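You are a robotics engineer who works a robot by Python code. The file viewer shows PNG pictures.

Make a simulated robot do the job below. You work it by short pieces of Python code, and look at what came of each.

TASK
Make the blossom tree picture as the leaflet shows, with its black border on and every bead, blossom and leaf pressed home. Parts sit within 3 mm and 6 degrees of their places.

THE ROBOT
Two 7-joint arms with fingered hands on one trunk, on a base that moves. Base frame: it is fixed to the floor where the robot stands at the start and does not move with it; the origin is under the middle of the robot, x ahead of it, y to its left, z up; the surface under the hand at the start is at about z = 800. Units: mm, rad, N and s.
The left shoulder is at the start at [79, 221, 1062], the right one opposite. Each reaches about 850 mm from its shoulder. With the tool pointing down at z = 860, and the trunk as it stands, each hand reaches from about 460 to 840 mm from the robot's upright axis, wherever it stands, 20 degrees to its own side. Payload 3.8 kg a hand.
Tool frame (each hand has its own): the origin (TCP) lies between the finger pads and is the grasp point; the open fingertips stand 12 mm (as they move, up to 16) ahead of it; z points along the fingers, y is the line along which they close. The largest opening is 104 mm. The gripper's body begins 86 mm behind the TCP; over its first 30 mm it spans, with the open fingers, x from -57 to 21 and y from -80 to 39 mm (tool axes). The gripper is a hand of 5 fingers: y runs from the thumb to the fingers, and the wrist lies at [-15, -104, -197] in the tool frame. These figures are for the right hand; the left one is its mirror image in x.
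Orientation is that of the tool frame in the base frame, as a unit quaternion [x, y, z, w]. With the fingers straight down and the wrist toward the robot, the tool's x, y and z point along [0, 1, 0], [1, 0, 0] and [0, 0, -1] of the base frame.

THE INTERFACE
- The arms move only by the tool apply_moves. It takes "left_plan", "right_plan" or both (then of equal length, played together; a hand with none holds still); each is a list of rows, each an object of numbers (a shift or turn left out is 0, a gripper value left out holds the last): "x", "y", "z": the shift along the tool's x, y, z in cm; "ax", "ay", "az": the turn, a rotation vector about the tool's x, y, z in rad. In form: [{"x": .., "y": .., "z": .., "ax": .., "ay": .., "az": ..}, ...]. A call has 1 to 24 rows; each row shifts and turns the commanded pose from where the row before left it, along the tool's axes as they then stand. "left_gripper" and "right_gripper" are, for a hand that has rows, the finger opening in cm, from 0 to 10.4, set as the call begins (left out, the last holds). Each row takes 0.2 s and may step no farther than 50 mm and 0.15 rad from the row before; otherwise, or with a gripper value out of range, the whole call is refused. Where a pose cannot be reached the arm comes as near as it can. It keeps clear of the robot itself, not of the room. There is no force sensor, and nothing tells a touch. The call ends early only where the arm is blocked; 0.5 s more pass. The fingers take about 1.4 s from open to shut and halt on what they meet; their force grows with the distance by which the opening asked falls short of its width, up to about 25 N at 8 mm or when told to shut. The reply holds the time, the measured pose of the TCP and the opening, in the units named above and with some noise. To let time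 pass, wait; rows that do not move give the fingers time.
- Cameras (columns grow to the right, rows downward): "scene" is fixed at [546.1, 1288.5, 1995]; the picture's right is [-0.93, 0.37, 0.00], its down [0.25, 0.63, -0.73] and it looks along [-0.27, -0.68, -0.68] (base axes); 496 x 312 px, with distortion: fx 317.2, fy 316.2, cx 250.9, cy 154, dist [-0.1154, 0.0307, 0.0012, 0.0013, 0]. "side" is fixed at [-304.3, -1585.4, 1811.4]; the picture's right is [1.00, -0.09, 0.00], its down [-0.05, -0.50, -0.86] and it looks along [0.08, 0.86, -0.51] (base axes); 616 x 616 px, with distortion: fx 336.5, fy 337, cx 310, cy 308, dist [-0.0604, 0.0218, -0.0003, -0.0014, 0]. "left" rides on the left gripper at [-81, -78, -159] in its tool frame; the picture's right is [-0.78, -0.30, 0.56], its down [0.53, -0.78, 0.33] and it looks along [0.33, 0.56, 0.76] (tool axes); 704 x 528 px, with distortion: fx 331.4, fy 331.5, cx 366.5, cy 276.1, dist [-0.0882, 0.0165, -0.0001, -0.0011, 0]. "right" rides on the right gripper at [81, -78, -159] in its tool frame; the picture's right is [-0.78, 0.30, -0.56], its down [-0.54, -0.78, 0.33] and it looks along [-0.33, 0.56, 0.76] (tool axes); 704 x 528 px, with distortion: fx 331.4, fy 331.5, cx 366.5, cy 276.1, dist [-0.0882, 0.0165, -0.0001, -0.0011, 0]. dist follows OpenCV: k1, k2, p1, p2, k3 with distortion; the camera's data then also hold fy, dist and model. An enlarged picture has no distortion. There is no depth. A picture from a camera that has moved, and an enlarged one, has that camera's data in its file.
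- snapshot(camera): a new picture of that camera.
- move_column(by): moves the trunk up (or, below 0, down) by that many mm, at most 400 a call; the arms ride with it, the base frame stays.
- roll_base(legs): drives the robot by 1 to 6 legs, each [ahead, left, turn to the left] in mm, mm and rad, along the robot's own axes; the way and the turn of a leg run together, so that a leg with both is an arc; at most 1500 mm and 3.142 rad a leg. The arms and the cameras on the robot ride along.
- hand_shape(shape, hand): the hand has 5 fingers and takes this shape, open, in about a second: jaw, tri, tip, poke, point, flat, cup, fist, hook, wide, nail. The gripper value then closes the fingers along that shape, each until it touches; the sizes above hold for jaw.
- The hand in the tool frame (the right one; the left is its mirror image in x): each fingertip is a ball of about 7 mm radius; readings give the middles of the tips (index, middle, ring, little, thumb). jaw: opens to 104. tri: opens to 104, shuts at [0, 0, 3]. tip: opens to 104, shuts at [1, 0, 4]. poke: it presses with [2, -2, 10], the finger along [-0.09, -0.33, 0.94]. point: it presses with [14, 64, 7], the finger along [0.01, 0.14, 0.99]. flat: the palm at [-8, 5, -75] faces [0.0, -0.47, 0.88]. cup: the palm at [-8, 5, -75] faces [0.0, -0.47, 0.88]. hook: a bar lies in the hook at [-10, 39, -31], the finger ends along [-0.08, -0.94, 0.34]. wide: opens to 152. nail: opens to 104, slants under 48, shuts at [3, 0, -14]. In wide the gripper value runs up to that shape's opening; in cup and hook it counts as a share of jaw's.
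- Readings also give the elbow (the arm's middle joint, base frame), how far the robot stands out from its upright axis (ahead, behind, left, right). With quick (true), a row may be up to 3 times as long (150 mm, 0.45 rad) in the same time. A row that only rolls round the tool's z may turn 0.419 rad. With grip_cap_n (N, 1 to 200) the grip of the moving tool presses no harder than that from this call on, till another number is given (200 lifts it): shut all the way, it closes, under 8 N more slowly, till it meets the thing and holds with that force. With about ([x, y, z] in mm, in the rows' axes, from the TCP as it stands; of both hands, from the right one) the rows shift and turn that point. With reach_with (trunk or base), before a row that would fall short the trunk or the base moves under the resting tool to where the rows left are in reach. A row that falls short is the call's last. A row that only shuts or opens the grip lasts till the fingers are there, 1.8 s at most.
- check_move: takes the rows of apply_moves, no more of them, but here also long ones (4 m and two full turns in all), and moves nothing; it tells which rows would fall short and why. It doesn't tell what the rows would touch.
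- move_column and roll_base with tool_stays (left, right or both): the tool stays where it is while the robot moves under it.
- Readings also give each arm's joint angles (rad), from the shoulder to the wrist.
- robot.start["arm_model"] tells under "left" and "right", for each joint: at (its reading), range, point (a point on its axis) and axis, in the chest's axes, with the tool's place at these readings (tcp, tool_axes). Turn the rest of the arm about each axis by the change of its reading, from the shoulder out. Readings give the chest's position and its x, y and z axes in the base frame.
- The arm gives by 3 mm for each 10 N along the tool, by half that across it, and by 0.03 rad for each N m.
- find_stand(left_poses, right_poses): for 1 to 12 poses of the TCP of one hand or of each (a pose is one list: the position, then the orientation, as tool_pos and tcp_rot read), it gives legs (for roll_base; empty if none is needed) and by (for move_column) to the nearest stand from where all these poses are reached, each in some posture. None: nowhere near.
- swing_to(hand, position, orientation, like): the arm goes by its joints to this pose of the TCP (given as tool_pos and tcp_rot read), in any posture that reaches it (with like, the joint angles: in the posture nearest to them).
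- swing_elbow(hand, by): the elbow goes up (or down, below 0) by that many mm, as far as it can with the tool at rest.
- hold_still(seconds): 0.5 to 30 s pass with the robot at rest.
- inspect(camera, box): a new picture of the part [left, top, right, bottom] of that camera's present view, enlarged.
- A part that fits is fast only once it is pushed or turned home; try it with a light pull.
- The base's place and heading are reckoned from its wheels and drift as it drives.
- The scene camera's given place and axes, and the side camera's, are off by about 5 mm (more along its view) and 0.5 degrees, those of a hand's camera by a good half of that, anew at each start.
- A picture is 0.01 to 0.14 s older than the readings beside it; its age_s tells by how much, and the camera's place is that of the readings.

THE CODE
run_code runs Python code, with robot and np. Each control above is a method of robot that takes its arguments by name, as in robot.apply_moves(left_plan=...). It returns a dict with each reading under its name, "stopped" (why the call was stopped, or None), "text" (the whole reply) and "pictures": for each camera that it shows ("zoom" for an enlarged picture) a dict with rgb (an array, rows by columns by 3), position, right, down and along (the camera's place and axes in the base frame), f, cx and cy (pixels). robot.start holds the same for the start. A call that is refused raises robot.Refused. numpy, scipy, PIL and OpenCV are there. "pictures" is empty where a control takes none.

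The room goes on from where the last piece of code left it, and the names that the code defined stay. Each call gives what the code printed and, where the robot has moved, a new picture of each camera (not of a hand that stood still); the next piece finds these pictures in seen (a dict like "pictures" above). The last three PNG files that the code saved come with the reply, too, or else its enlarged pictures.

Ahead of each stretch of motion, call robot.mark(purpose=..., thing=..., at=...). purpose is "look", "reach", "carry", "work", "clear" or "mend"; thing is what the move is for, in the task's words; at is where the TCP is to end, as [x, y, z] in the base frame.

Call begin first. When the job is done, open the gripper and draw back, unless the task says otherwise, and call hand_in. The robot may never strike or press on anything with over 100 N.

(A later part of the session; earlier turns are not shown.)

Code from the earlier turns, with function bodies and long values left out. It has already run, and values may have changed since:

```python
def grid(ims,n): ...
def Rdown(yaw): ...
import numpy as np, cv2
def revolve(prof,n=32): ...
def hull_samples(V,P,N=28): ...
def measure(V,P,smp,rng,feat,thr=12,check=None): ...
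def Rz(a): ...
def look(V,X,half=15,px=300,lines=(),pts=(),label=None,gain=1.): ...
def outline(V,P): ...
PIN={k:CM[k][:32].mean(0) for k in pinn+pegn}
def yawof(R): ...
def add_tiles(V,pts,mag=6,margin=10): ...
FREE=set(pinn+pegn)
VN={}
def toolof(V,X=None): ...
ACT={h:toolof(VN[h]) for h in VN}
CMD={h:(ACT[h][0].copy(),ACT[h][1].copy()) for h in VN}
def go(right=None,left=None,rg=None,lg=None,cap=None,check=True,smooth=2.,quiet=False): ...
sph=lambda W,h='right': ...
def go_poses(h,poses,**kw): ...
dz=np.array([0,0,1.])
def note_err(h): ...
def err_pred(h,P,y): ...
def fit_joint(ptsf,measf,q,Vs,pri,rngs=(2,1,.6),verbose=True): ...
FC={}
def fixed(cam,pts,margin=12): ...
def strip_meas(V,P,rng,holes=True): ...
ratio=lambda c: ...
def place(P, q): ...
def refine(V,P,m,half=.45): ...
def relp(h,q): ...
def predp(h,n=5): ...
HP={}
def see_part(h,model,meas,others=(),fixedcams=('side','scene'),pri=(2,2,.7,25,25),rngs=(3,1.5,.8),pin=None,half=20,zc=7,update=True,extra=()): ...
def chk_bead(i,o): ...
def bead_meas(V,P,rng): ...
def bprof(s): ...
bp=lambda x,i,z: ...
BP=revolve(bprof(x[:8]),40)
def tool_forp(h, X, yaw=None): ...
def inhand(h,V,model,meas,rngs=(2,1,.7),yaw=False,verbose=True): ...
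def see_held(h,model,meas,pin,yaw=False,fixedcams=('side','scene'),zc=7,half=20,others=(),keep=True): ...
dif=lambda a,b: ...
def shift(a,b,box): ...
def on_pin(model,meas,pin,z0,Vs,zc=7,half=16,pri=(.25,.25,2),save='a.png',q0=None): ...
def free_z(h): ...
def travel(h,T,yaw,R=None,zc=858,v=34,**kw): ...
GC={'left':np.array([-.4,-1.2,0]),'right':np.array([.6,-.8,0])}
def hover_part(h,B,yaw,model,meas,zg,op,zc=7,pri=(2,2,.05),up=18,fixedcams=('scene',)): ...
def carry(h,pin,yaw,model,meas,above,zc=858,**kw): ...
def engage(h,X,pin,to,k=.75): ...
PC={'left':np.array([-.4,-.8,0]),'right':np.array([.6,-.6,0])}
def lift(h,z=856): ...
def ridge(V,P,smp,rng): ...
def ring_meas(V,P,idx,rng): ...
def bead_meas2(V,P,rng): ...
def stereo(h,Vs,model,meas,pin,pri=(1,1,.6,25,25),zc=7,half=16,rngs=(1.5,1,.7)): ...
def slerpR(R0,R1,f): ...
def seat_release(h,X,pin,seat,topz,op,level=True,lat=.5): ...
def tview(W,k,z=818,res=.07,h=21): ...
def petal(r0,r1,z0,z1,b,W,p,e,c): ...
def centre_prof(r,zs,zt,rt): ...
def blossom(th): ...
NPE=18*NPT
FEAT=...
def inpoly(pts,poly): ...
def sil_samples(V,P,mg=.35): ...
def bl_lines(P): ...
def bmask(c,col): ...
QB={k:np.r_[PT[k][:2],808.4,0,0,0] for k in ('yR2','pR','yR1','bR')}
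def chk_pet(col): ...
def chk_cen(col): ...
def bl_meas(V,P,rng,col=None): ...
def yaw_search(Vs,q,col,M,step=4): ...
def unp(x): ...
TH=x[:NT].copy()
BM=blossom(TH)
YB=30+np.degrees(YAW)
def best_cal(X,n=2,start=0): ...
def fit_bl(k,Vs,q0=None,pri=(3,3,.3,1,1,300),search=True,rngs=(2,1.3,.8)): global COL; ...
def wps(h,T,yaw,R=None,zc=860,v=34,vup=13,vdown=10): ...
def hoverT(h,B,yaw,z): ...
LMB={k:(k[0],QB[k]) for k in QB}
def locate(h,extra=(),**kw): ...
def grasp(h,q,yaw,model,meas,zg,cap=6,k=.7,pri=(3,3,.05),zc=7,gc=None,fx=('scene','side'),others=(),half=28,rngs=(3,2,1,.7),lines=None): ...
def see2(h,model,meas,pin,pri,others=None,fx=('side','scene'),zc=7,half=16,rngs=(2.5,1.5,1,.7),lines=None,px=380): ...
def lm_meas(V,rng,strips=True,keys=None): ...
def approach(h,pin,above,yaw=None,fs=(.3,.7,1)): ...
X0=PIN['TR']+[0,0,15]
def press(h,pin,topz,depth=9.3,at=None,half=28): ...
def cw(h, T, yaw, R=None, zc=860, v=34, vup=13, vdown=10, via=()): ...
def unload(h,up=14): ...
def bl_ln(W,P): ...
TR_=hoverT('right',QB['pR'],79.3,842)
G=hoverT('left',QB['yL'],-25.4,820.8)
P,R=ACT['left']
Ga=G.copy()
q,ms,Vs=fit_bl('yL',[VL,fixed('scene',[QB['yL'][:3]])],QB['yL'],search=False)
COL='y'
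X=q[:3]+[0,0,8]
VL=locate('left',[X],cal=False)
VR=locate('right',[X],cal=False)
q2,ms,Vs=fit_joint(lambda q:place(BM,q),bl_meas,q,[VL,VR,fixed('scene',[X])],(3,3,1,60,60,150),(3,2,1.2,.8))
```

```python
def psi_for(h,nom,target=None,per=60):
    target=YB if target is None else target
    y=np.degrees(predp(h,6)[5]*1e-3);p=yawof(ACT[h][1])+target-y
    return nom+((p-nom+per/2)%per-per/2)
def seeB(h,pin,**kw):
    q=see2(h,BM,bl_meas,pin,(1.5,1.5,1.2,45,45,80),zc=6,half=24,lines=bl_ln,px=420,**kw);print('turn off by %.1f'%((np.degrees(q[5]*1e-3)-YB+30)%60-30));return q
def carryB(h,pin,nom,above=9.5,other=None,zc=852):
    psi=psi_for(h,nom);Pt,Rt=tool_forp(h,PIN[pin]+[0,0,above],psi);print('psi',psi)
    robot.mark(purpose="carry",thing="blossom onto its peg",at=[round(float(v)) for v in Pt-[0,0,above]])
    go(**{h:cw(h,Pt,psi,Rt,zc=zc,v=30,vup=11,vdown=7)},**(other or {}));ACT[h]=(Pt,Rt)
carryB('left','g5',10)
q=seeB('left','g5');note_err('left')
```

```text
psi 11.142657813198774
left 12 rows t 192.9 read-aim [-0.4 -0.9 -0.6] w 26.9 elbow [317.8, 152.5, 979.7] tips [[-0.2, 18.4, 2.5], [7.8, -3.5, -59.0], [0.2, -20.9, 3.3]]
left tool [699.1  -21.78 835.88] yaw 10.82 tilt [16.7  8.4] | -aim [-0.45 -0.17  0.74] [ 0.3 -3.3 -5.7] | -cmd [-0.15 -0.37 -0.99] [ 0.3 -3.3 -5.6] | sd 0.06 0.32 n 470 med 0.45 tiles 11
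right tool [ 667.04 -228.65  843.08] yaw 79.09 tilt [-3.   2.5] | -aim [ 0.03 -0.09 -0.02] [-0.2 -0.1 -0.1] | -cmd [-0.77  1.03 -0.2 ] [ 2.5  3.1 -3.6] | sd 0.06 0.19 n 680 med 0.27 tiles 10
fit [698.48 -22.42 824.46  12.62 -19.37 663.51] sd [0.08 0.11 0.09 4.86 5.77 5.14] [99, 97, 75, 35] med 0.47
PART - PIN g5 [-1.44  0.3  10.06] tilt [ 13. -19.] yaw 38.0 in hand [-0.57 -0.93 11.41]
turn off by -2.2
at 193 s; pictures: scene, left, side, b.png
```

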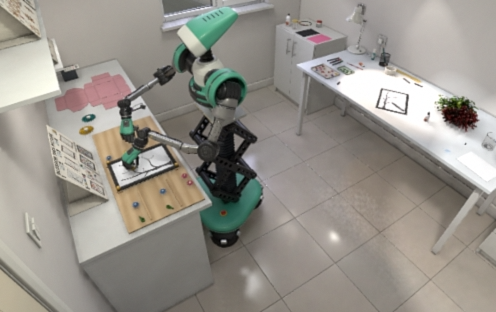

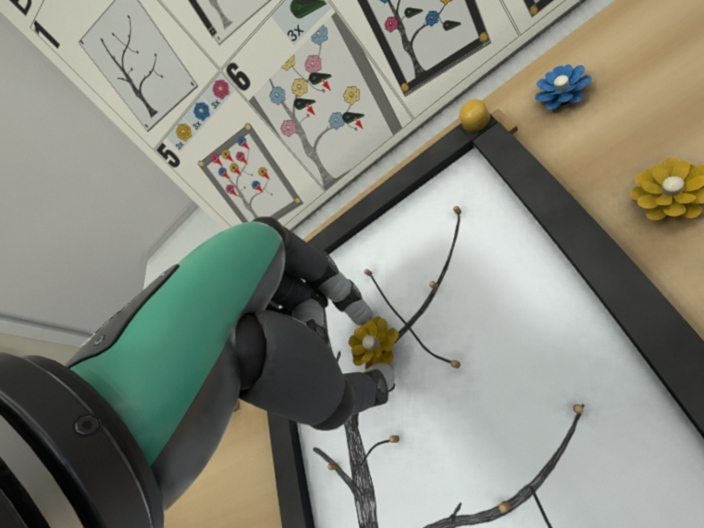

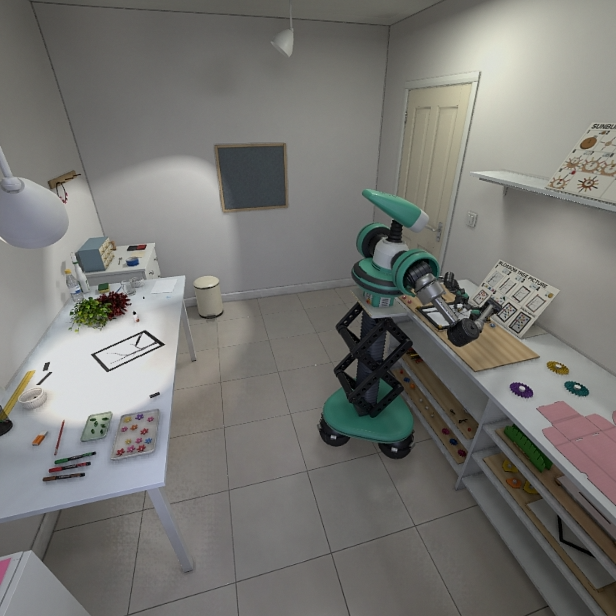

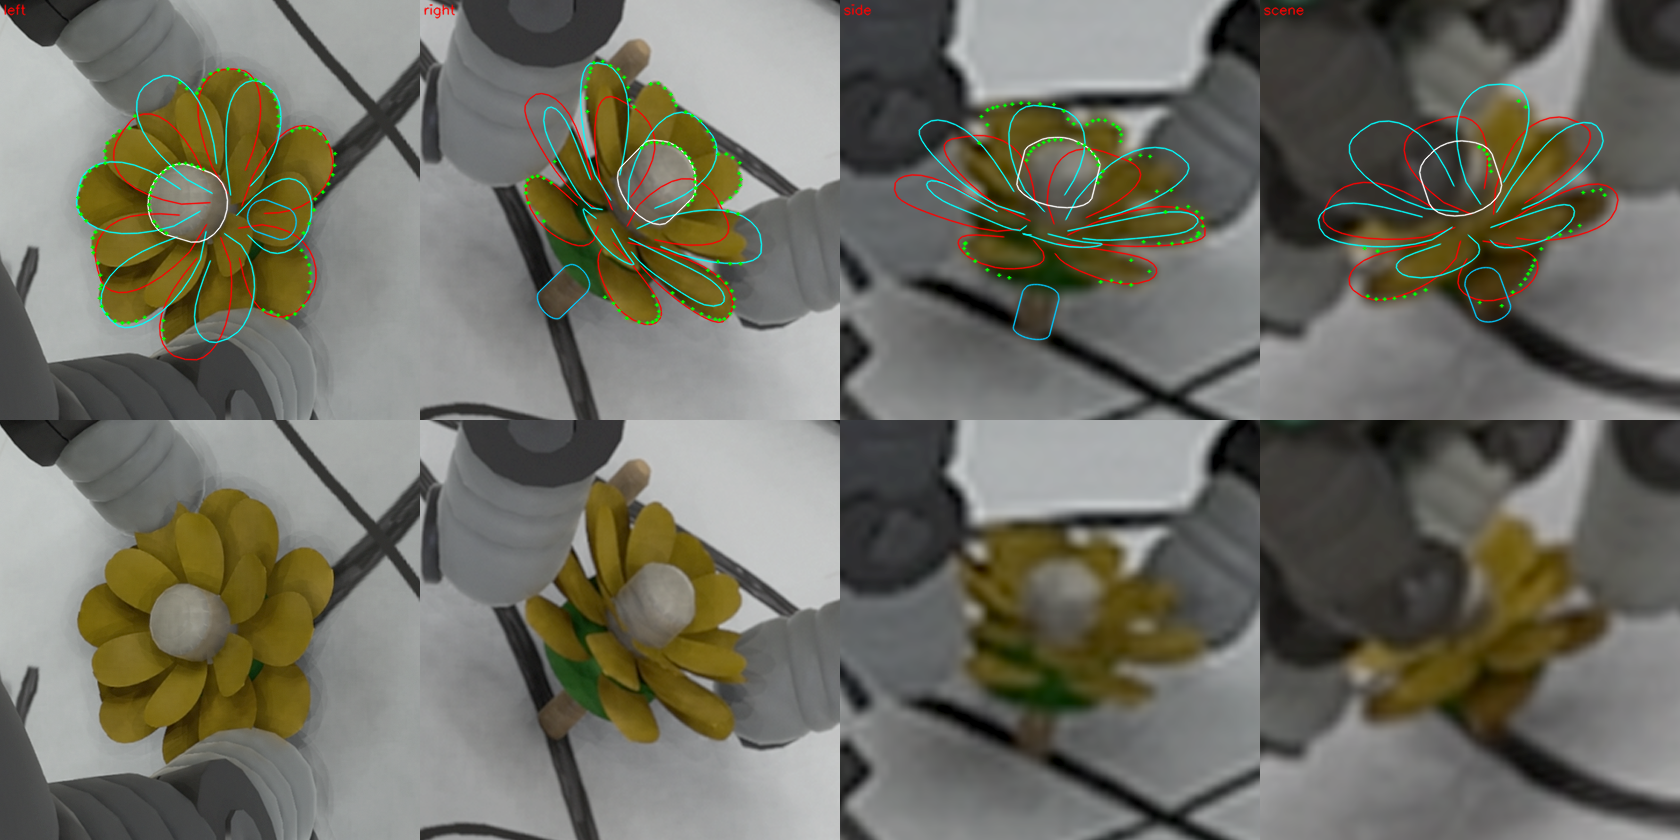

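```python
def engageB(h,q,pin,to,k=.85,turn=0.):
    P,R=ACT[h];off=q[:3]-PIN[pin];d=np.r_[-off[:2]*k,0];D=off[2]-to;R1=Rz(np.radians(turn))@R
    go_poses(h,[(P+d*g-D*f*dz,slerpR(R,R1,g)) for f,g in ((.2,.8),(.42,1),(.7,1),(1,1))])
engageB('left',q,'g5',2.6)
q=seeB('left','g5')
```

```text
left 4 rows t 194.1 read-aim [-0.6 -0.1  0.8] w 27.4 tips [[-0.2, 18.4, 2.5], [7.8, -3.5, -59.0], [0.2, -20.9, 3.3]]
left tool [700.35 -21.64 828.65] yaw 10.78 tilt [16.9  8.2] | -aim [0.03 0.4  0.22] [-0.2 -0.3 -0.6] | -cmd [-0.09  0.02 -0.76] [ 0.  -3.6 -6.3] | sd 0.06 0.33 n 479 med 0.49 tiles 11
right tool [ 666.95 -228.61  843.1 ] yaw 79.10 tilt [-3.1  2.5] | -aim [-0.09  0.04  0.02] [0.  0.1 0.1] | -cmd [-0.86  1.07 -0.18] [ 2.5  3.1 -3.5] | sd 0.06 0.19 n 663 med 0.26 tiles 10
fit [700.14 -22.45 817.32 -21.37 -31.89 660.54] sd [0.08 0.11 0.1  4.78 5.72 4.94] [102, 94, 69, 49] med 0.50
PART - PIN g5 [0.22 0.26 2.93] tilt [-21. -32.] yaw 37.8 in hand [-0.82 -0.56 11.31]
turn off by -2.4
at 194 s; pictures: scene, left, side, b.png
```

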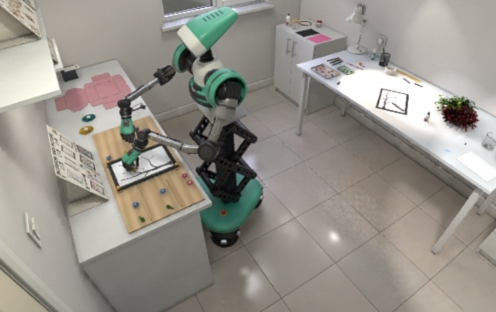

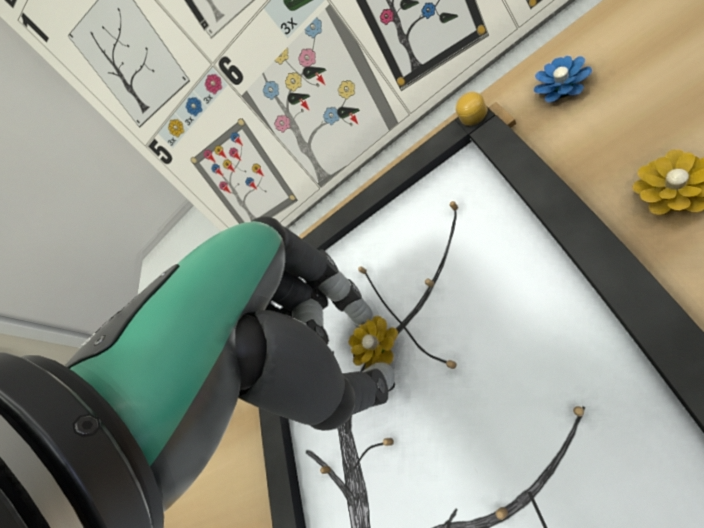

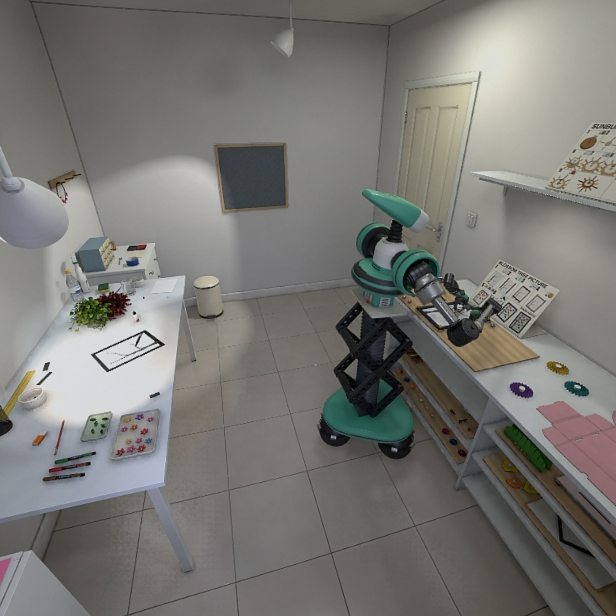

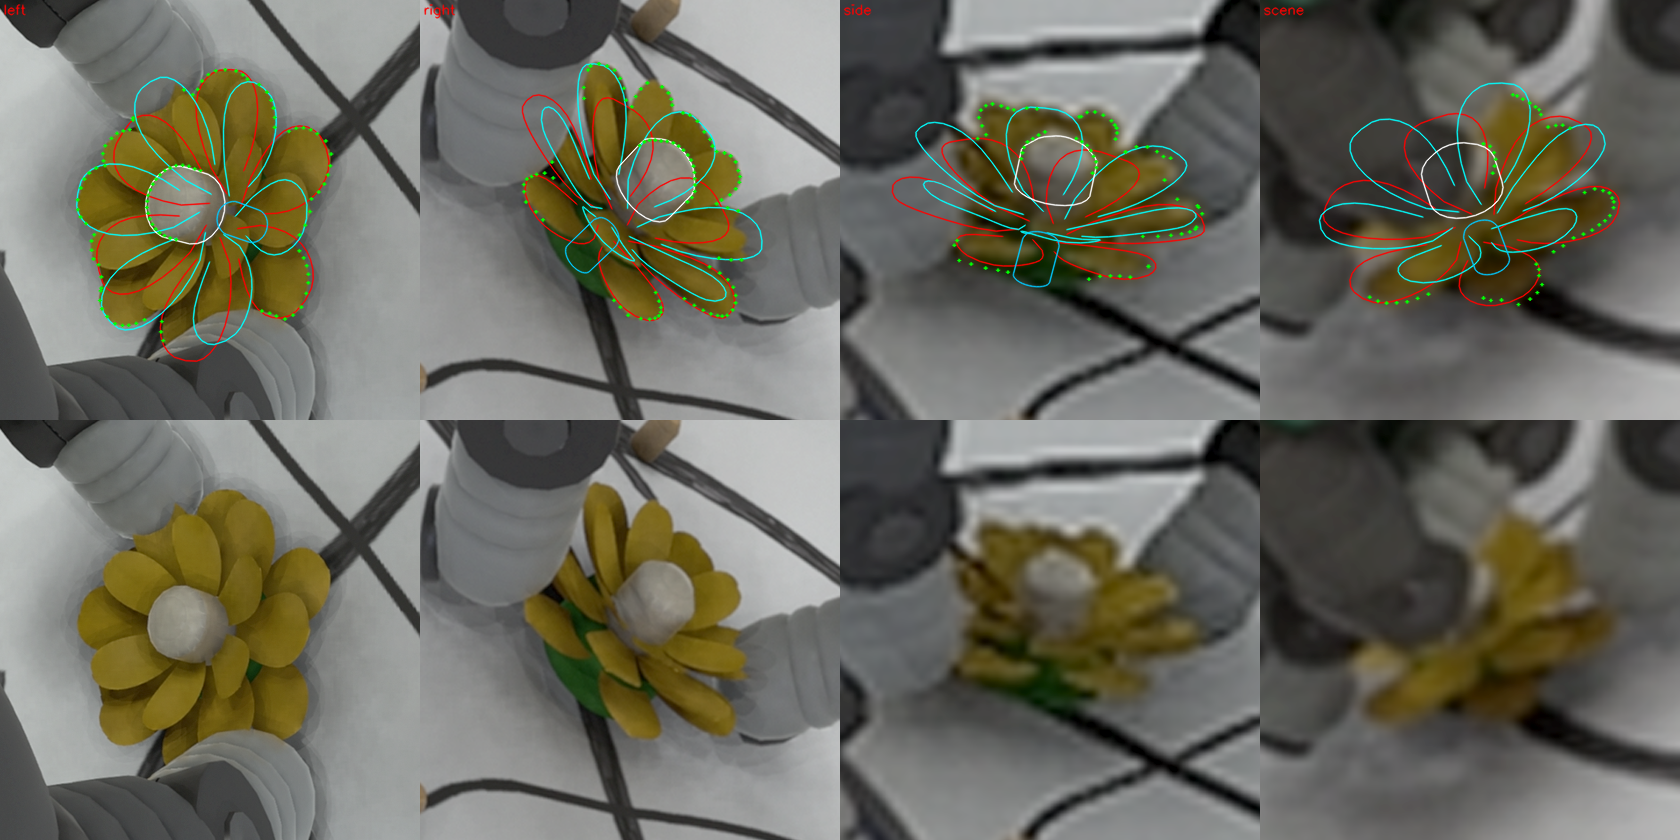

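```python
def onB(h,pin,q,save='a.png'):
    o='left' if h=='right' else 'right';X=PIN[pin]+[0,0,8];q0=np.r_[PIN[pin],0,0,q[5]]
    Vs=[locate(h,[X],cal=False),locate(o,[X],cal=False)]+[fixed(c,[X]) for c in ('side','scene')]
    q,ms,Vs=fit_joint(lambda q:place(BM,q),bl_meas,q0,Vs,(1,1,2,50,50,150),(2.5,1.5,1,.7))
    print('ON PIN',pin,(q[:3]-PIN[pin]).round(2),'tilt',q[3:5].round(0),'turn off by %.1f'%((np.degrees(q[5]*1e-3)-YB+30)%60-30))
    grid([look(W,X,24,420,bl_ln(W,place(BM,q)),[(m[4],(0,255,0))],W.cam,gain=1.3) for W,m in zip(Vs,ms)]+[look(W,X,24,420,gain=1.3) for W in Vs],4).save(save);return q
TOPB=829.5
seat_release('left',q,'g5',.2,TOPB,38)
FREE.discard('g5')
q=onB('left','g5',q)
```

```text
left 2 rows t 194.6 read-aim [0.5 0.5 1.5] w 27.4 tips [[-0.2, 18.4, 2.5], [7.8, -3.5, -59.0], [0.2, -20.9, 3.3]]
left 6 rows t 197.1 read-aim [-0.2 -1.8  0.2] w 39.7 tips [[0.0, 26.7, 3.8], [9.4, -3.5, -47.5], [0.2, -26.8, 2.4]]
left tool [700.83 -22.97 843.83] yaw 11.09 tilt [ 2.2 -0.4] | -aim [ 0.2  -0.8  -0.37] [-0.4 -2.2  5.4] | -cmd [ 0.04 -0.78 -1.13] [-0.4 -5.8 -0.8] | sd 0.06 0.32 n 506 med 0.41 tiles 12
right tool [ 667.02 -228.59  843.08] yaw 79.10 tilt [-3.   2.5] | -aim [ 0.07  0.02 -0.02] [-0.  -0.1 -0. ] | -cmd [-0.78  1.09 -0.19] [ 2.5  3.  -3.6] | sd 0.06 0.18 n 685 med 0.27 tiles 10
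fit [700.21 -22.63 814.8   -4.23  -4.14 651.34] sd [0.07 0.09 0.08 4.56 4.68 4.75] [113, 122, 100, 101] med 0.47
ON PIN g5 [0.29 0.09 0.4 ] tilt [-4. -4.] turn off by -2.9
at 197 s; pictures: scene, left, side, a.png
```

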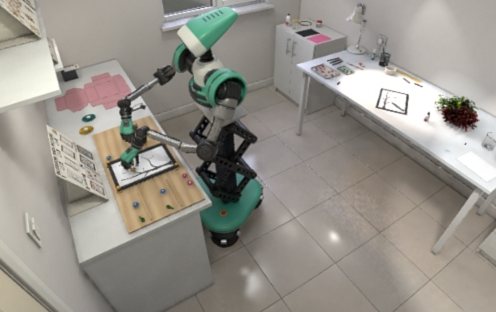

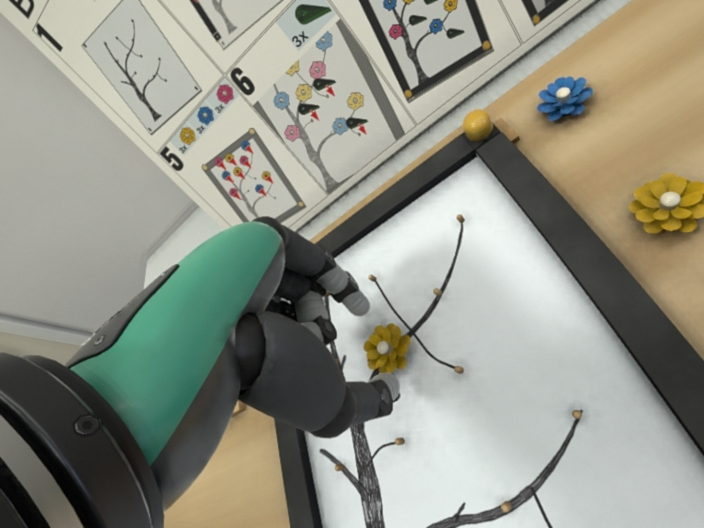

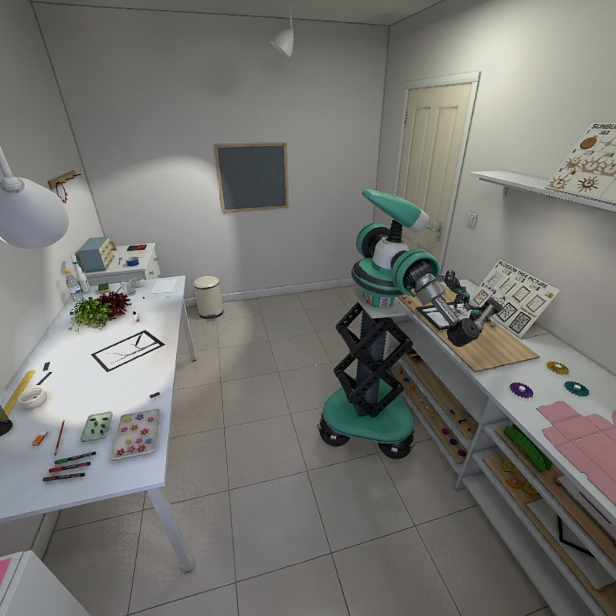

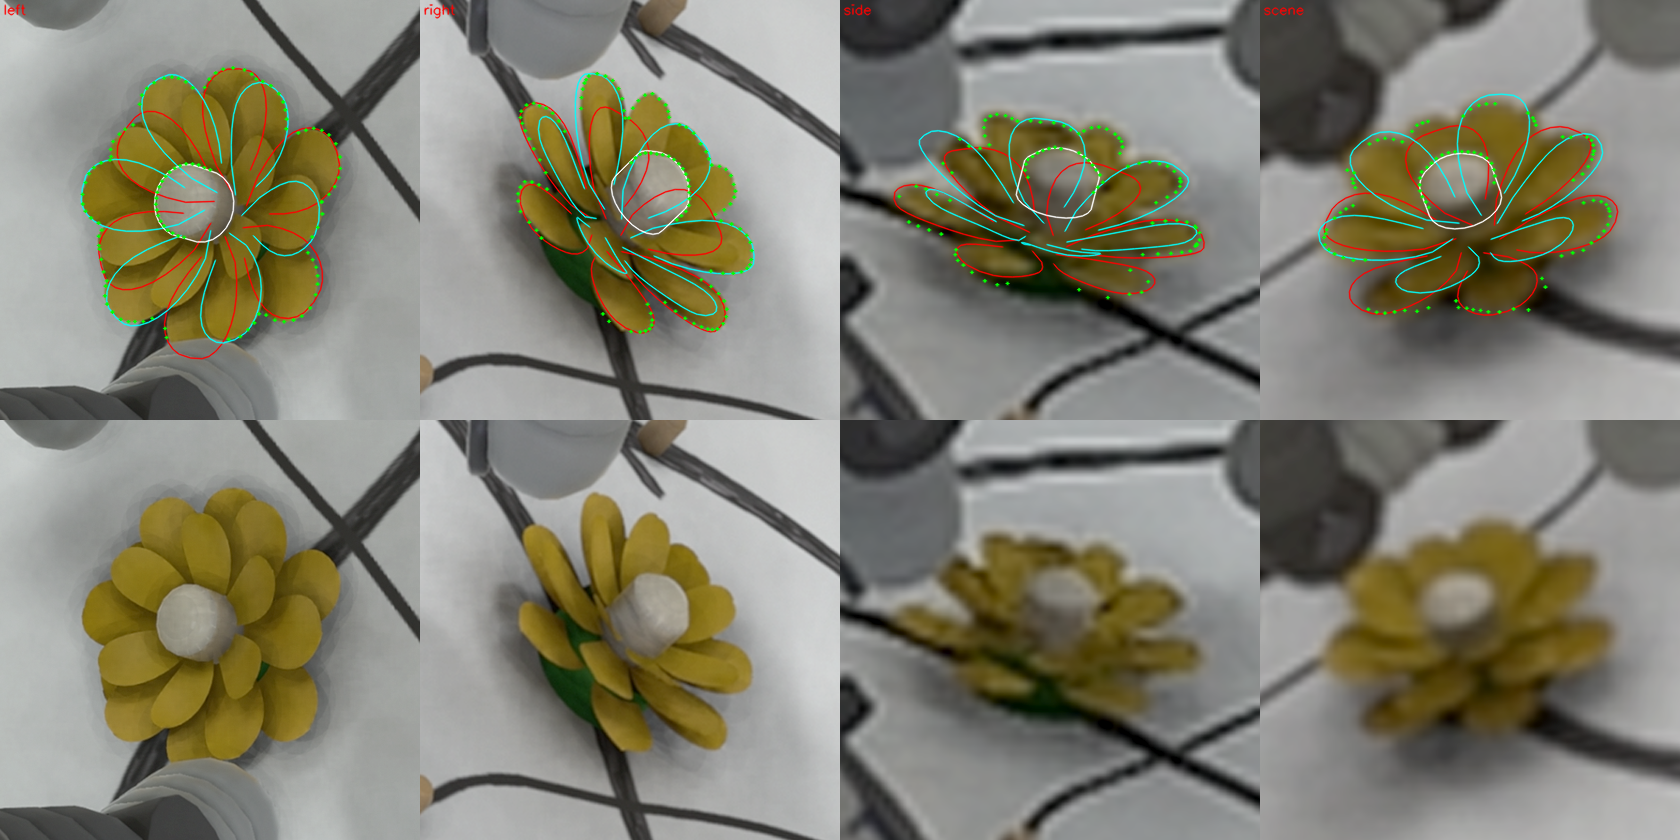

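```python
robot.mark(purpose="work",thing="press the yellow blossom home",at=[700,-23,839])
F=press('left','g5',TOPB,9.4)
```

```text
left 7 rows t 200.4 read-aim [-0.5 -1.  11.5] w 0.6 tips [[-3.2, 3.2, 3.7], [8.3, -3.3, -57.9], [2.2, -4.9, 3.3]]
left tool [700.58 -24.04 841.17] yaw 11.01 tilt [ 8.3 -4.4] | -aim [-0.13 -1.55  1.07] [-3.9 -6.1 -1.5] | -cmd [-0.01 -2.34  9.35] [ -4.4 -11.9  -2.4] | sd 0.06 0.33 n 523 med 0.44 tiles 12
PRESS about 35 N, tool z - top 11.7
right tool [ 665.33 -228.88  843.73] yaw 79.11 tilt [-1.1  3. ] | -aim [-1.69 -0.29  0.65] [ 0.5 -1.9  0.2] | -cmd [-2.48  0.81  0.46] [ 3.   1.1 -3.3] | sd 0.06 0.18 n 711 med 0.26 tiles 10
at 200 s; pictures: scene, left, side, c.png
```

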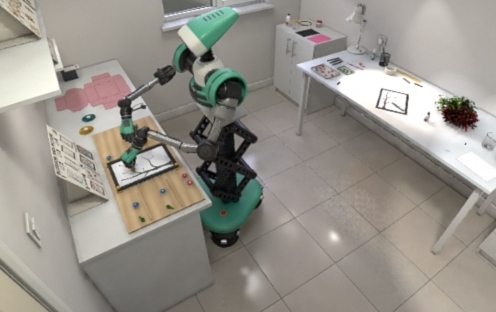

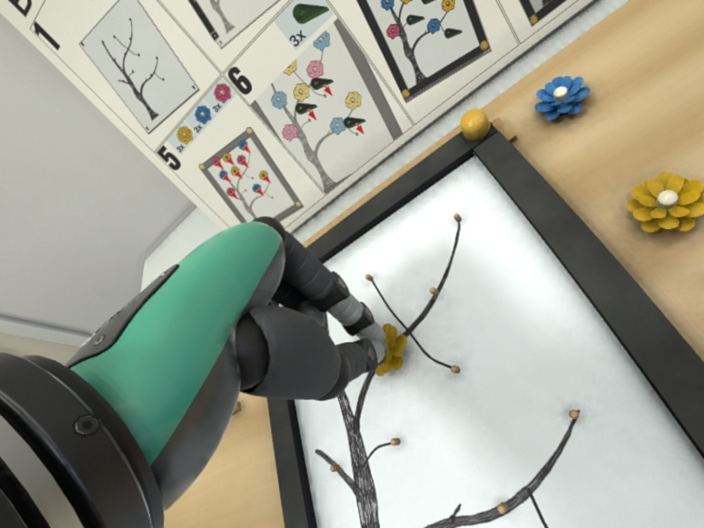

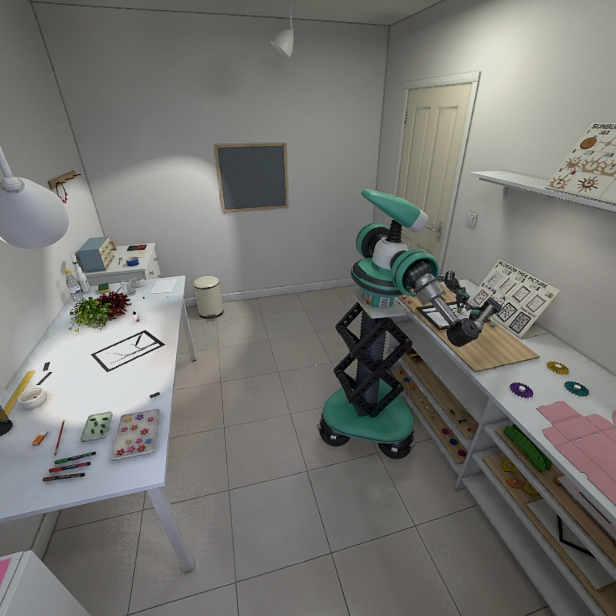

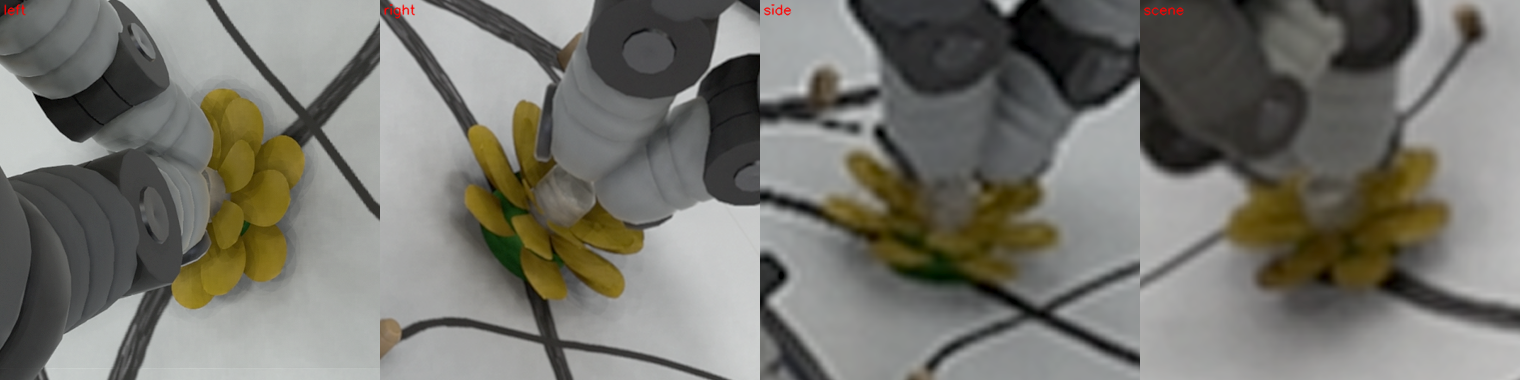

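```python
TOPB=830.4
def remeasure(k,h):
    X=QB[k][:3]+[0,0,8];q,ms,Vs=fit_bl(k,[VN[h],fixed('scene',[X]),fixed('side',[X])],np.r_[QB[k][:2],808.6,0,0,QB[k][5]],search=False);print(k,'changed',(q-QB[k])[[0,1,5]]);QB[k]=q;LMB[k]=(k[0],q);return q
remeasure('pR','right')
def down_w(h,k,yaw,zg=821.2,v=3):
    G=hoverT(h,QB[k],yaw,zg);P,R=ACT[h];Ga=G.copy();Ga[:2]=P[:2]+(G[:2]-P[:2])*(.8 if np.linalg.norm(G[:2]-P[:2])<3 else 1)
    return [(np.r_[Ga[:2],zg+12],yaw,v),(Ga,yaw,v)]
def pinch(h,k,cap=6):
    global COL
    o='left' if h=='right' else 'right';q=QB[k];LMB.pop(k,None);COL=k[0]
    go(**{h:[],h[0]+'g':0},cap=cap)
    X=q[:3]+[0,0,8];Vs=[locate(h,[X],cal=False),locate(o,[X],cal=False)]+[fixed(c,[X]) for c in ('side','scene')];COL=k[0]
    q2,ms,Vs=fit_joint(lambda q:place(BM,q),bl_meas,q+[0,0,.5,0,0,0],Vs,(3,3,.8,40,40,150),(3,2,1.2,.8));ACT[h]=toolof(Vs[0]);HP[h]=relp(h,q2);print('IN HAND',HP[h][0],'moved',q2-q)
    grid([look(W,q2[:3]+[0,0,8],32,420,bl_ln(W,place(BM,q2))+sph(W,h),[(m[4],(0,255,0))],W.cam,gain=1.3) for W,m in zip(Vs,ms)],4).save('b.png');return q2
GC['left']=np.array([-.7,-.6,0])
robot.mark(purpose="clear",thing="the yellow blossom",at=[700,-23,848])
unload('left',16)
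ACT['right']=(np.array([667.02,-228.59,843.08]),ACT['right'][1])
robot.mark(purpose="reach",thing="the pink blossom (right hand) and a blue blossom (left hand)",at=[667,-229,821])
TL_=hoverT('left',QB['bL1'],-44,842)
go(left=cw('left',TL_,-44,zc=860,v=28),right=down_w('right','pR',79.3),lg=45)
ACT['left']=(TL_,Rdown(-44))
COL='y';q5=onB('right','g5',q);note_err('left')
q=pinch('right','pR')
```

```text
fit [  666.78  -229.55   808.49     0.05     0.   -1222.39] sd [0.15 0.11 0.26 0.99 0.99 5.07] [122, 0, 0] med 0.37
pR changed [-0.34  0.14 11.33]
left 2 rows t 201.3 read-aim [ 0.3 -1.   1.6] w 0.6 tips [[-3.2, 3.2, 3.7], [8.3, -3.3, -57.9], [1.6, -5.1, 3.0]]
right 14 rows t 204.4 read-aim [1.  0.5 0.9] w 43.4 elbow [406.3, -535.1, 1043.5] tips [[0.2, 30.0, 4.2], [-8.1, -4.2, -47.4], [0.4, -30.0, 2.5]]
left 14 rows t 204.4 read-aim [ 0.5  0.2 -1.1] w 46.6 elbow [318.3, 262.1, 1053.5] tips [[0.9, 29.9, 3.9], [9.0, -3.8, -47.3], [-0.5, -30.9, 3.3]]
right tool [ 668.03 -228.89  821.15] yaw 79.40 tilt [-2.  -2.9] | -aim [ 0.61 -0.07 -0.05] [-2.9  2.   1.8] | -cmd [-0.2   1.09 -0.24] [ 0.1  3.1 -1.5] | sd 0.05 0.15 n 765 med 0.26 tiles 11
left tool [718.41 217.18 842.49] yaw -43.88 tilt [4.2 1.3] | -aim [ 0.4  -0.36  0.49] [ 1.3 -4.2  2.1] | -cmd [ 0.69  0.58 -0.86] [ 1.3 -4.2  2.1] | sd 0.07 0.23 n 507 med 0.25 tiles 7
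fit [699.85 -22.5  814.81   4.38   1.64 673.01] sd [0.05 0.05 0.03 3.99 2.93 3.99] [119, 126, 99, 109] med 0.43
ON PIN g5 [-0.07  0.22  0.41] tilt [4. 2.] turn off by -1.7
right 1 rows t 205.9 read-aim [0.2 0.6 1.4] w 20.7 elbow [406.3, -535.1, 1043.5] tips [[-0.3, 17.7, 4.7], [-7.7, -3.1, -52.0], [-0.2, -21.9, 2.5]]
right tool [ 667.83 -228.98  821.49] yaw 79.40 tilt [-2.2 -2.8] | -aim [-0.2  -0.08  0.34] [ 0.1  0.2 -0. ] | -cmd [-0.4  1.   0.1] [ 0.2  3.3 -1.5] | sd 0.05 0.16 n 776 med 0.29 tiles 10
left tool [718.32 217.05 842.87] yaw -43.85 tilt [4.7 1.9] | -aim [-0.1  -0.13  0.37] [ 0.6 -0.5  0.6] | -cmd [ 0.59  0.46 -0.48] [ 1.9 -4.7  2.6] | sd 0.08 0.26 n 506 med 0.24 tiles 6
fit [  666.21  -230.49   808.54     2.85   -11.38 -1231.94] sd [ 0.15  0.14  0.21 10.68  8.76  7.13] [98, 0, 0, 51] med 0.30
IN HAND [ 1.28 -1.75 12.95] moved [ -0.56  -0.94   0.05   2.8  -11.38  -9.55]
at 206 s; pictures: scene, right, left, side, a.png, b.png
```

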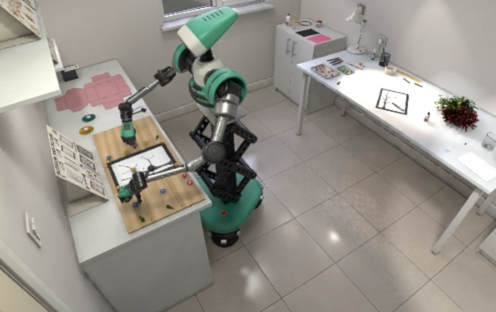

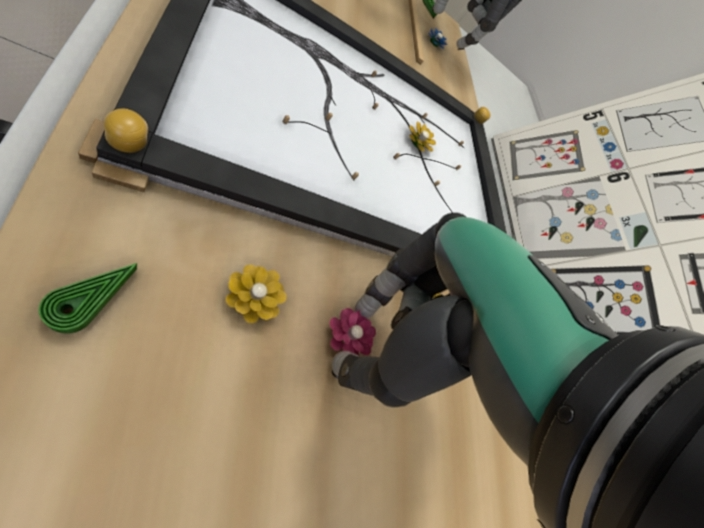

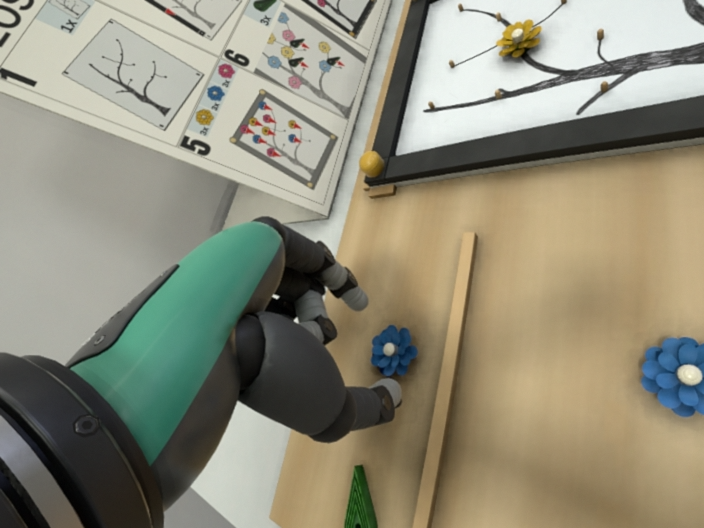

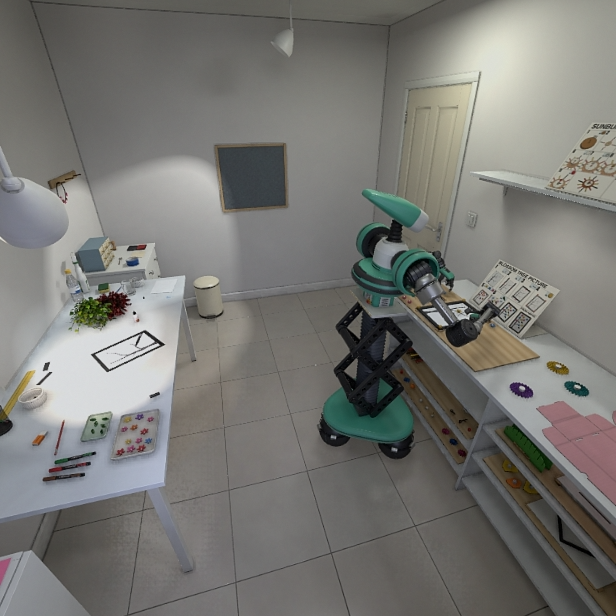

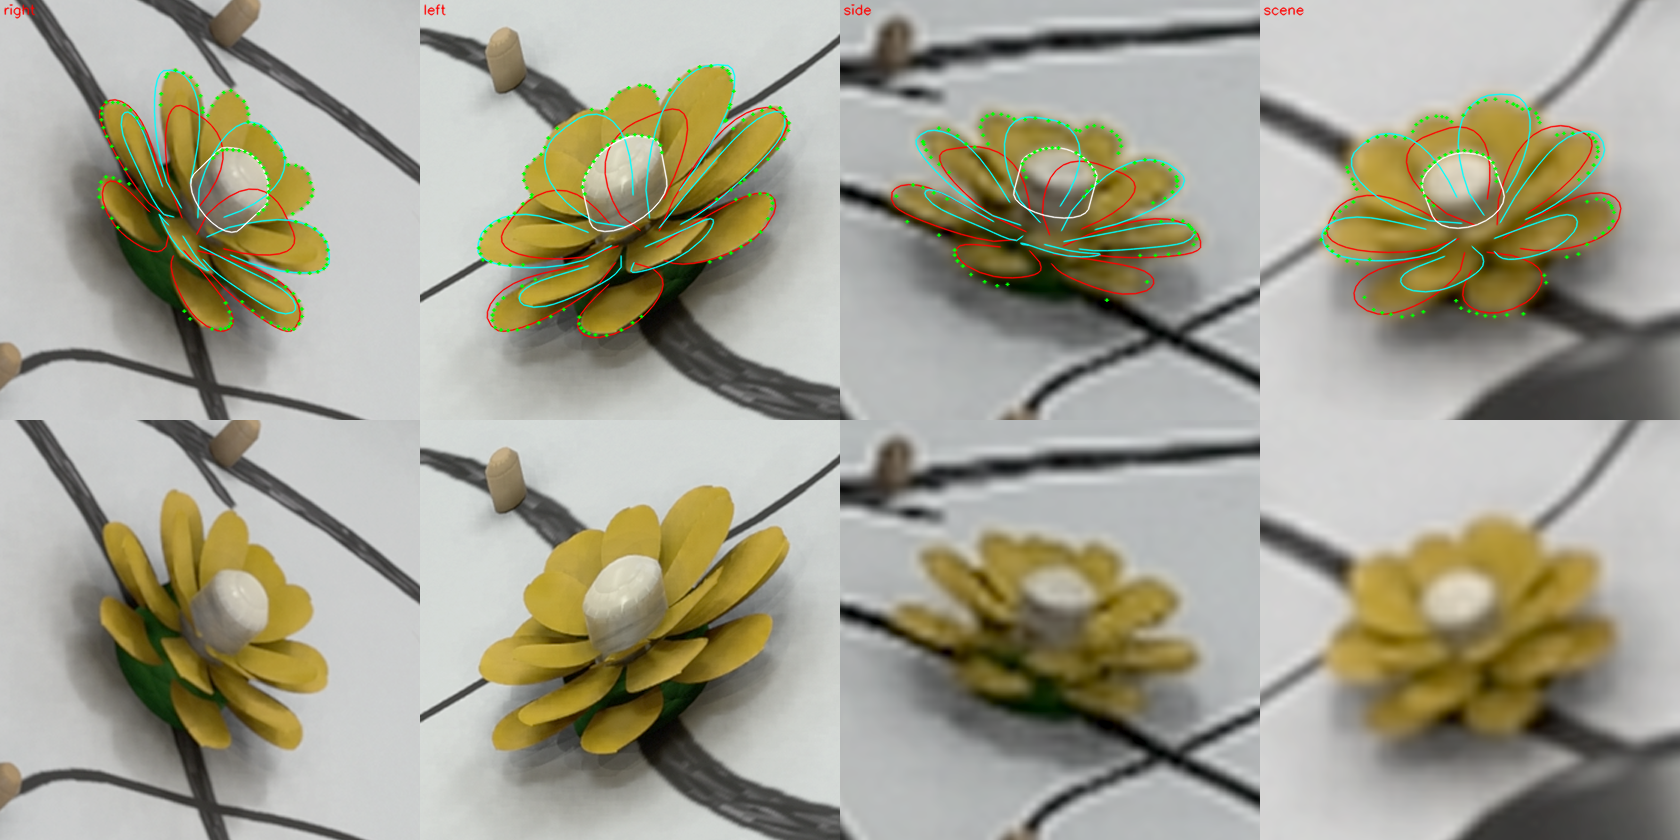

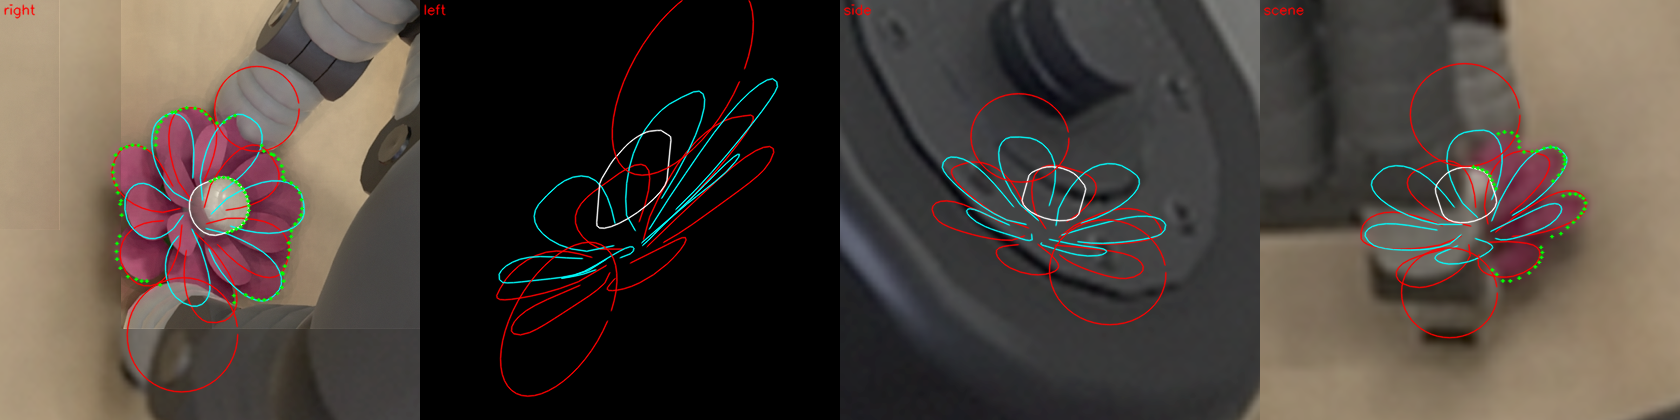

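```python
CW=revolve(centre_prof(*TH[20:24]),48)
def cen_meas(V,P,rng):
    a,b,w,nn=hull_samples(V,P,60);X=P[a]*(1-w)+P[b]*w;k=X[:,2]>P[:,2].max()-5
    m=measure(V,P,(a[k],b[k],w[k],nn[k]),rng,lambda c:255-FEAT[COL](c),10,chk_cen(COL))
    if len(m[0])==0: return m
    return m[:5]+(np.minimum(m[5],V.depth(P[m[0]])/(.1 if V.cam in('left','right') else 1.)),)
def cen_fit(Vs,pin,verbose=True):
    q,ms,Ws=fit_joint(lambda q:place(CW,q),cen_meas,PIN[pin]+[0,0,.4],Vs,(1,1,1),(1.5,1,.6),verbose=False)
    print('CENTRE',pin,(q-PIN[pin]).round(2),[len(m[0]) for m in ms]);return q
COL='y';X=PIN['g5']+[0,0,12]
add_tiles(VN['left'],[X],6,22);add_tiles(VN['right'],[X],6,22)
cen_fit([VN['left'],VN['right']],'g5')
SEAT={'g5':('y',q5)}
COL='p'
carryB('right','g1',70)
q=seeB('right','g1');note_err('right')
```

```text
CENTRE g5 [ 0.03 -0.04  0.46] [29, 28]
psi 70.201283452555
right 16 rows t 209.6 read-aim [ 1.3  0.9 -0.3] w 20.6 elbow [497.1, -292.0, 1071.5] tips [[-0.3, 17.7, 4.7], [-8.3, -1.6, -59.3], [-0.2, -21.9, 2.5]]
right tool [763.86  26.72 836.98] yaw 70.37 tilt [-10.1  -9.8] | -aim [2.11 0.68 0.16] [-6.4 -4.2  2.9] | -cmd [ 1.45  1.98 -0.71] [-6.4 -4.2  3. ] | sd 0.12 0.64 n 361 med 0.43 tiles 7
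left tool [718.52 217.23 842.63] yaw -43.85 tilt [4.2 1.6] | -aim [ 0.2   0.18 -0.24] [-0.3  0.6 -0. ] | -cmd [ 0.79  0.64 -0.72] [ 1.6 -4.2  2.6] | sd 0.07 0.24 n 439 med 0.23 tiles 7
fit [  761.96    25.45   824.23    10.54    -0.07 -1384.89] sd [0.07 0.07 0.06 5.99 4.63 4.91] [95, 98, 8, 78] med 0.43
PART - PIN g1 [2.19 0.68 9.83] tilt [11. -0.] yaw -79.3 in hand [ 1.28 -1.67 12.76]
turn off by 0.4
at 210 s; pictures: scene, right, side, b.png
```

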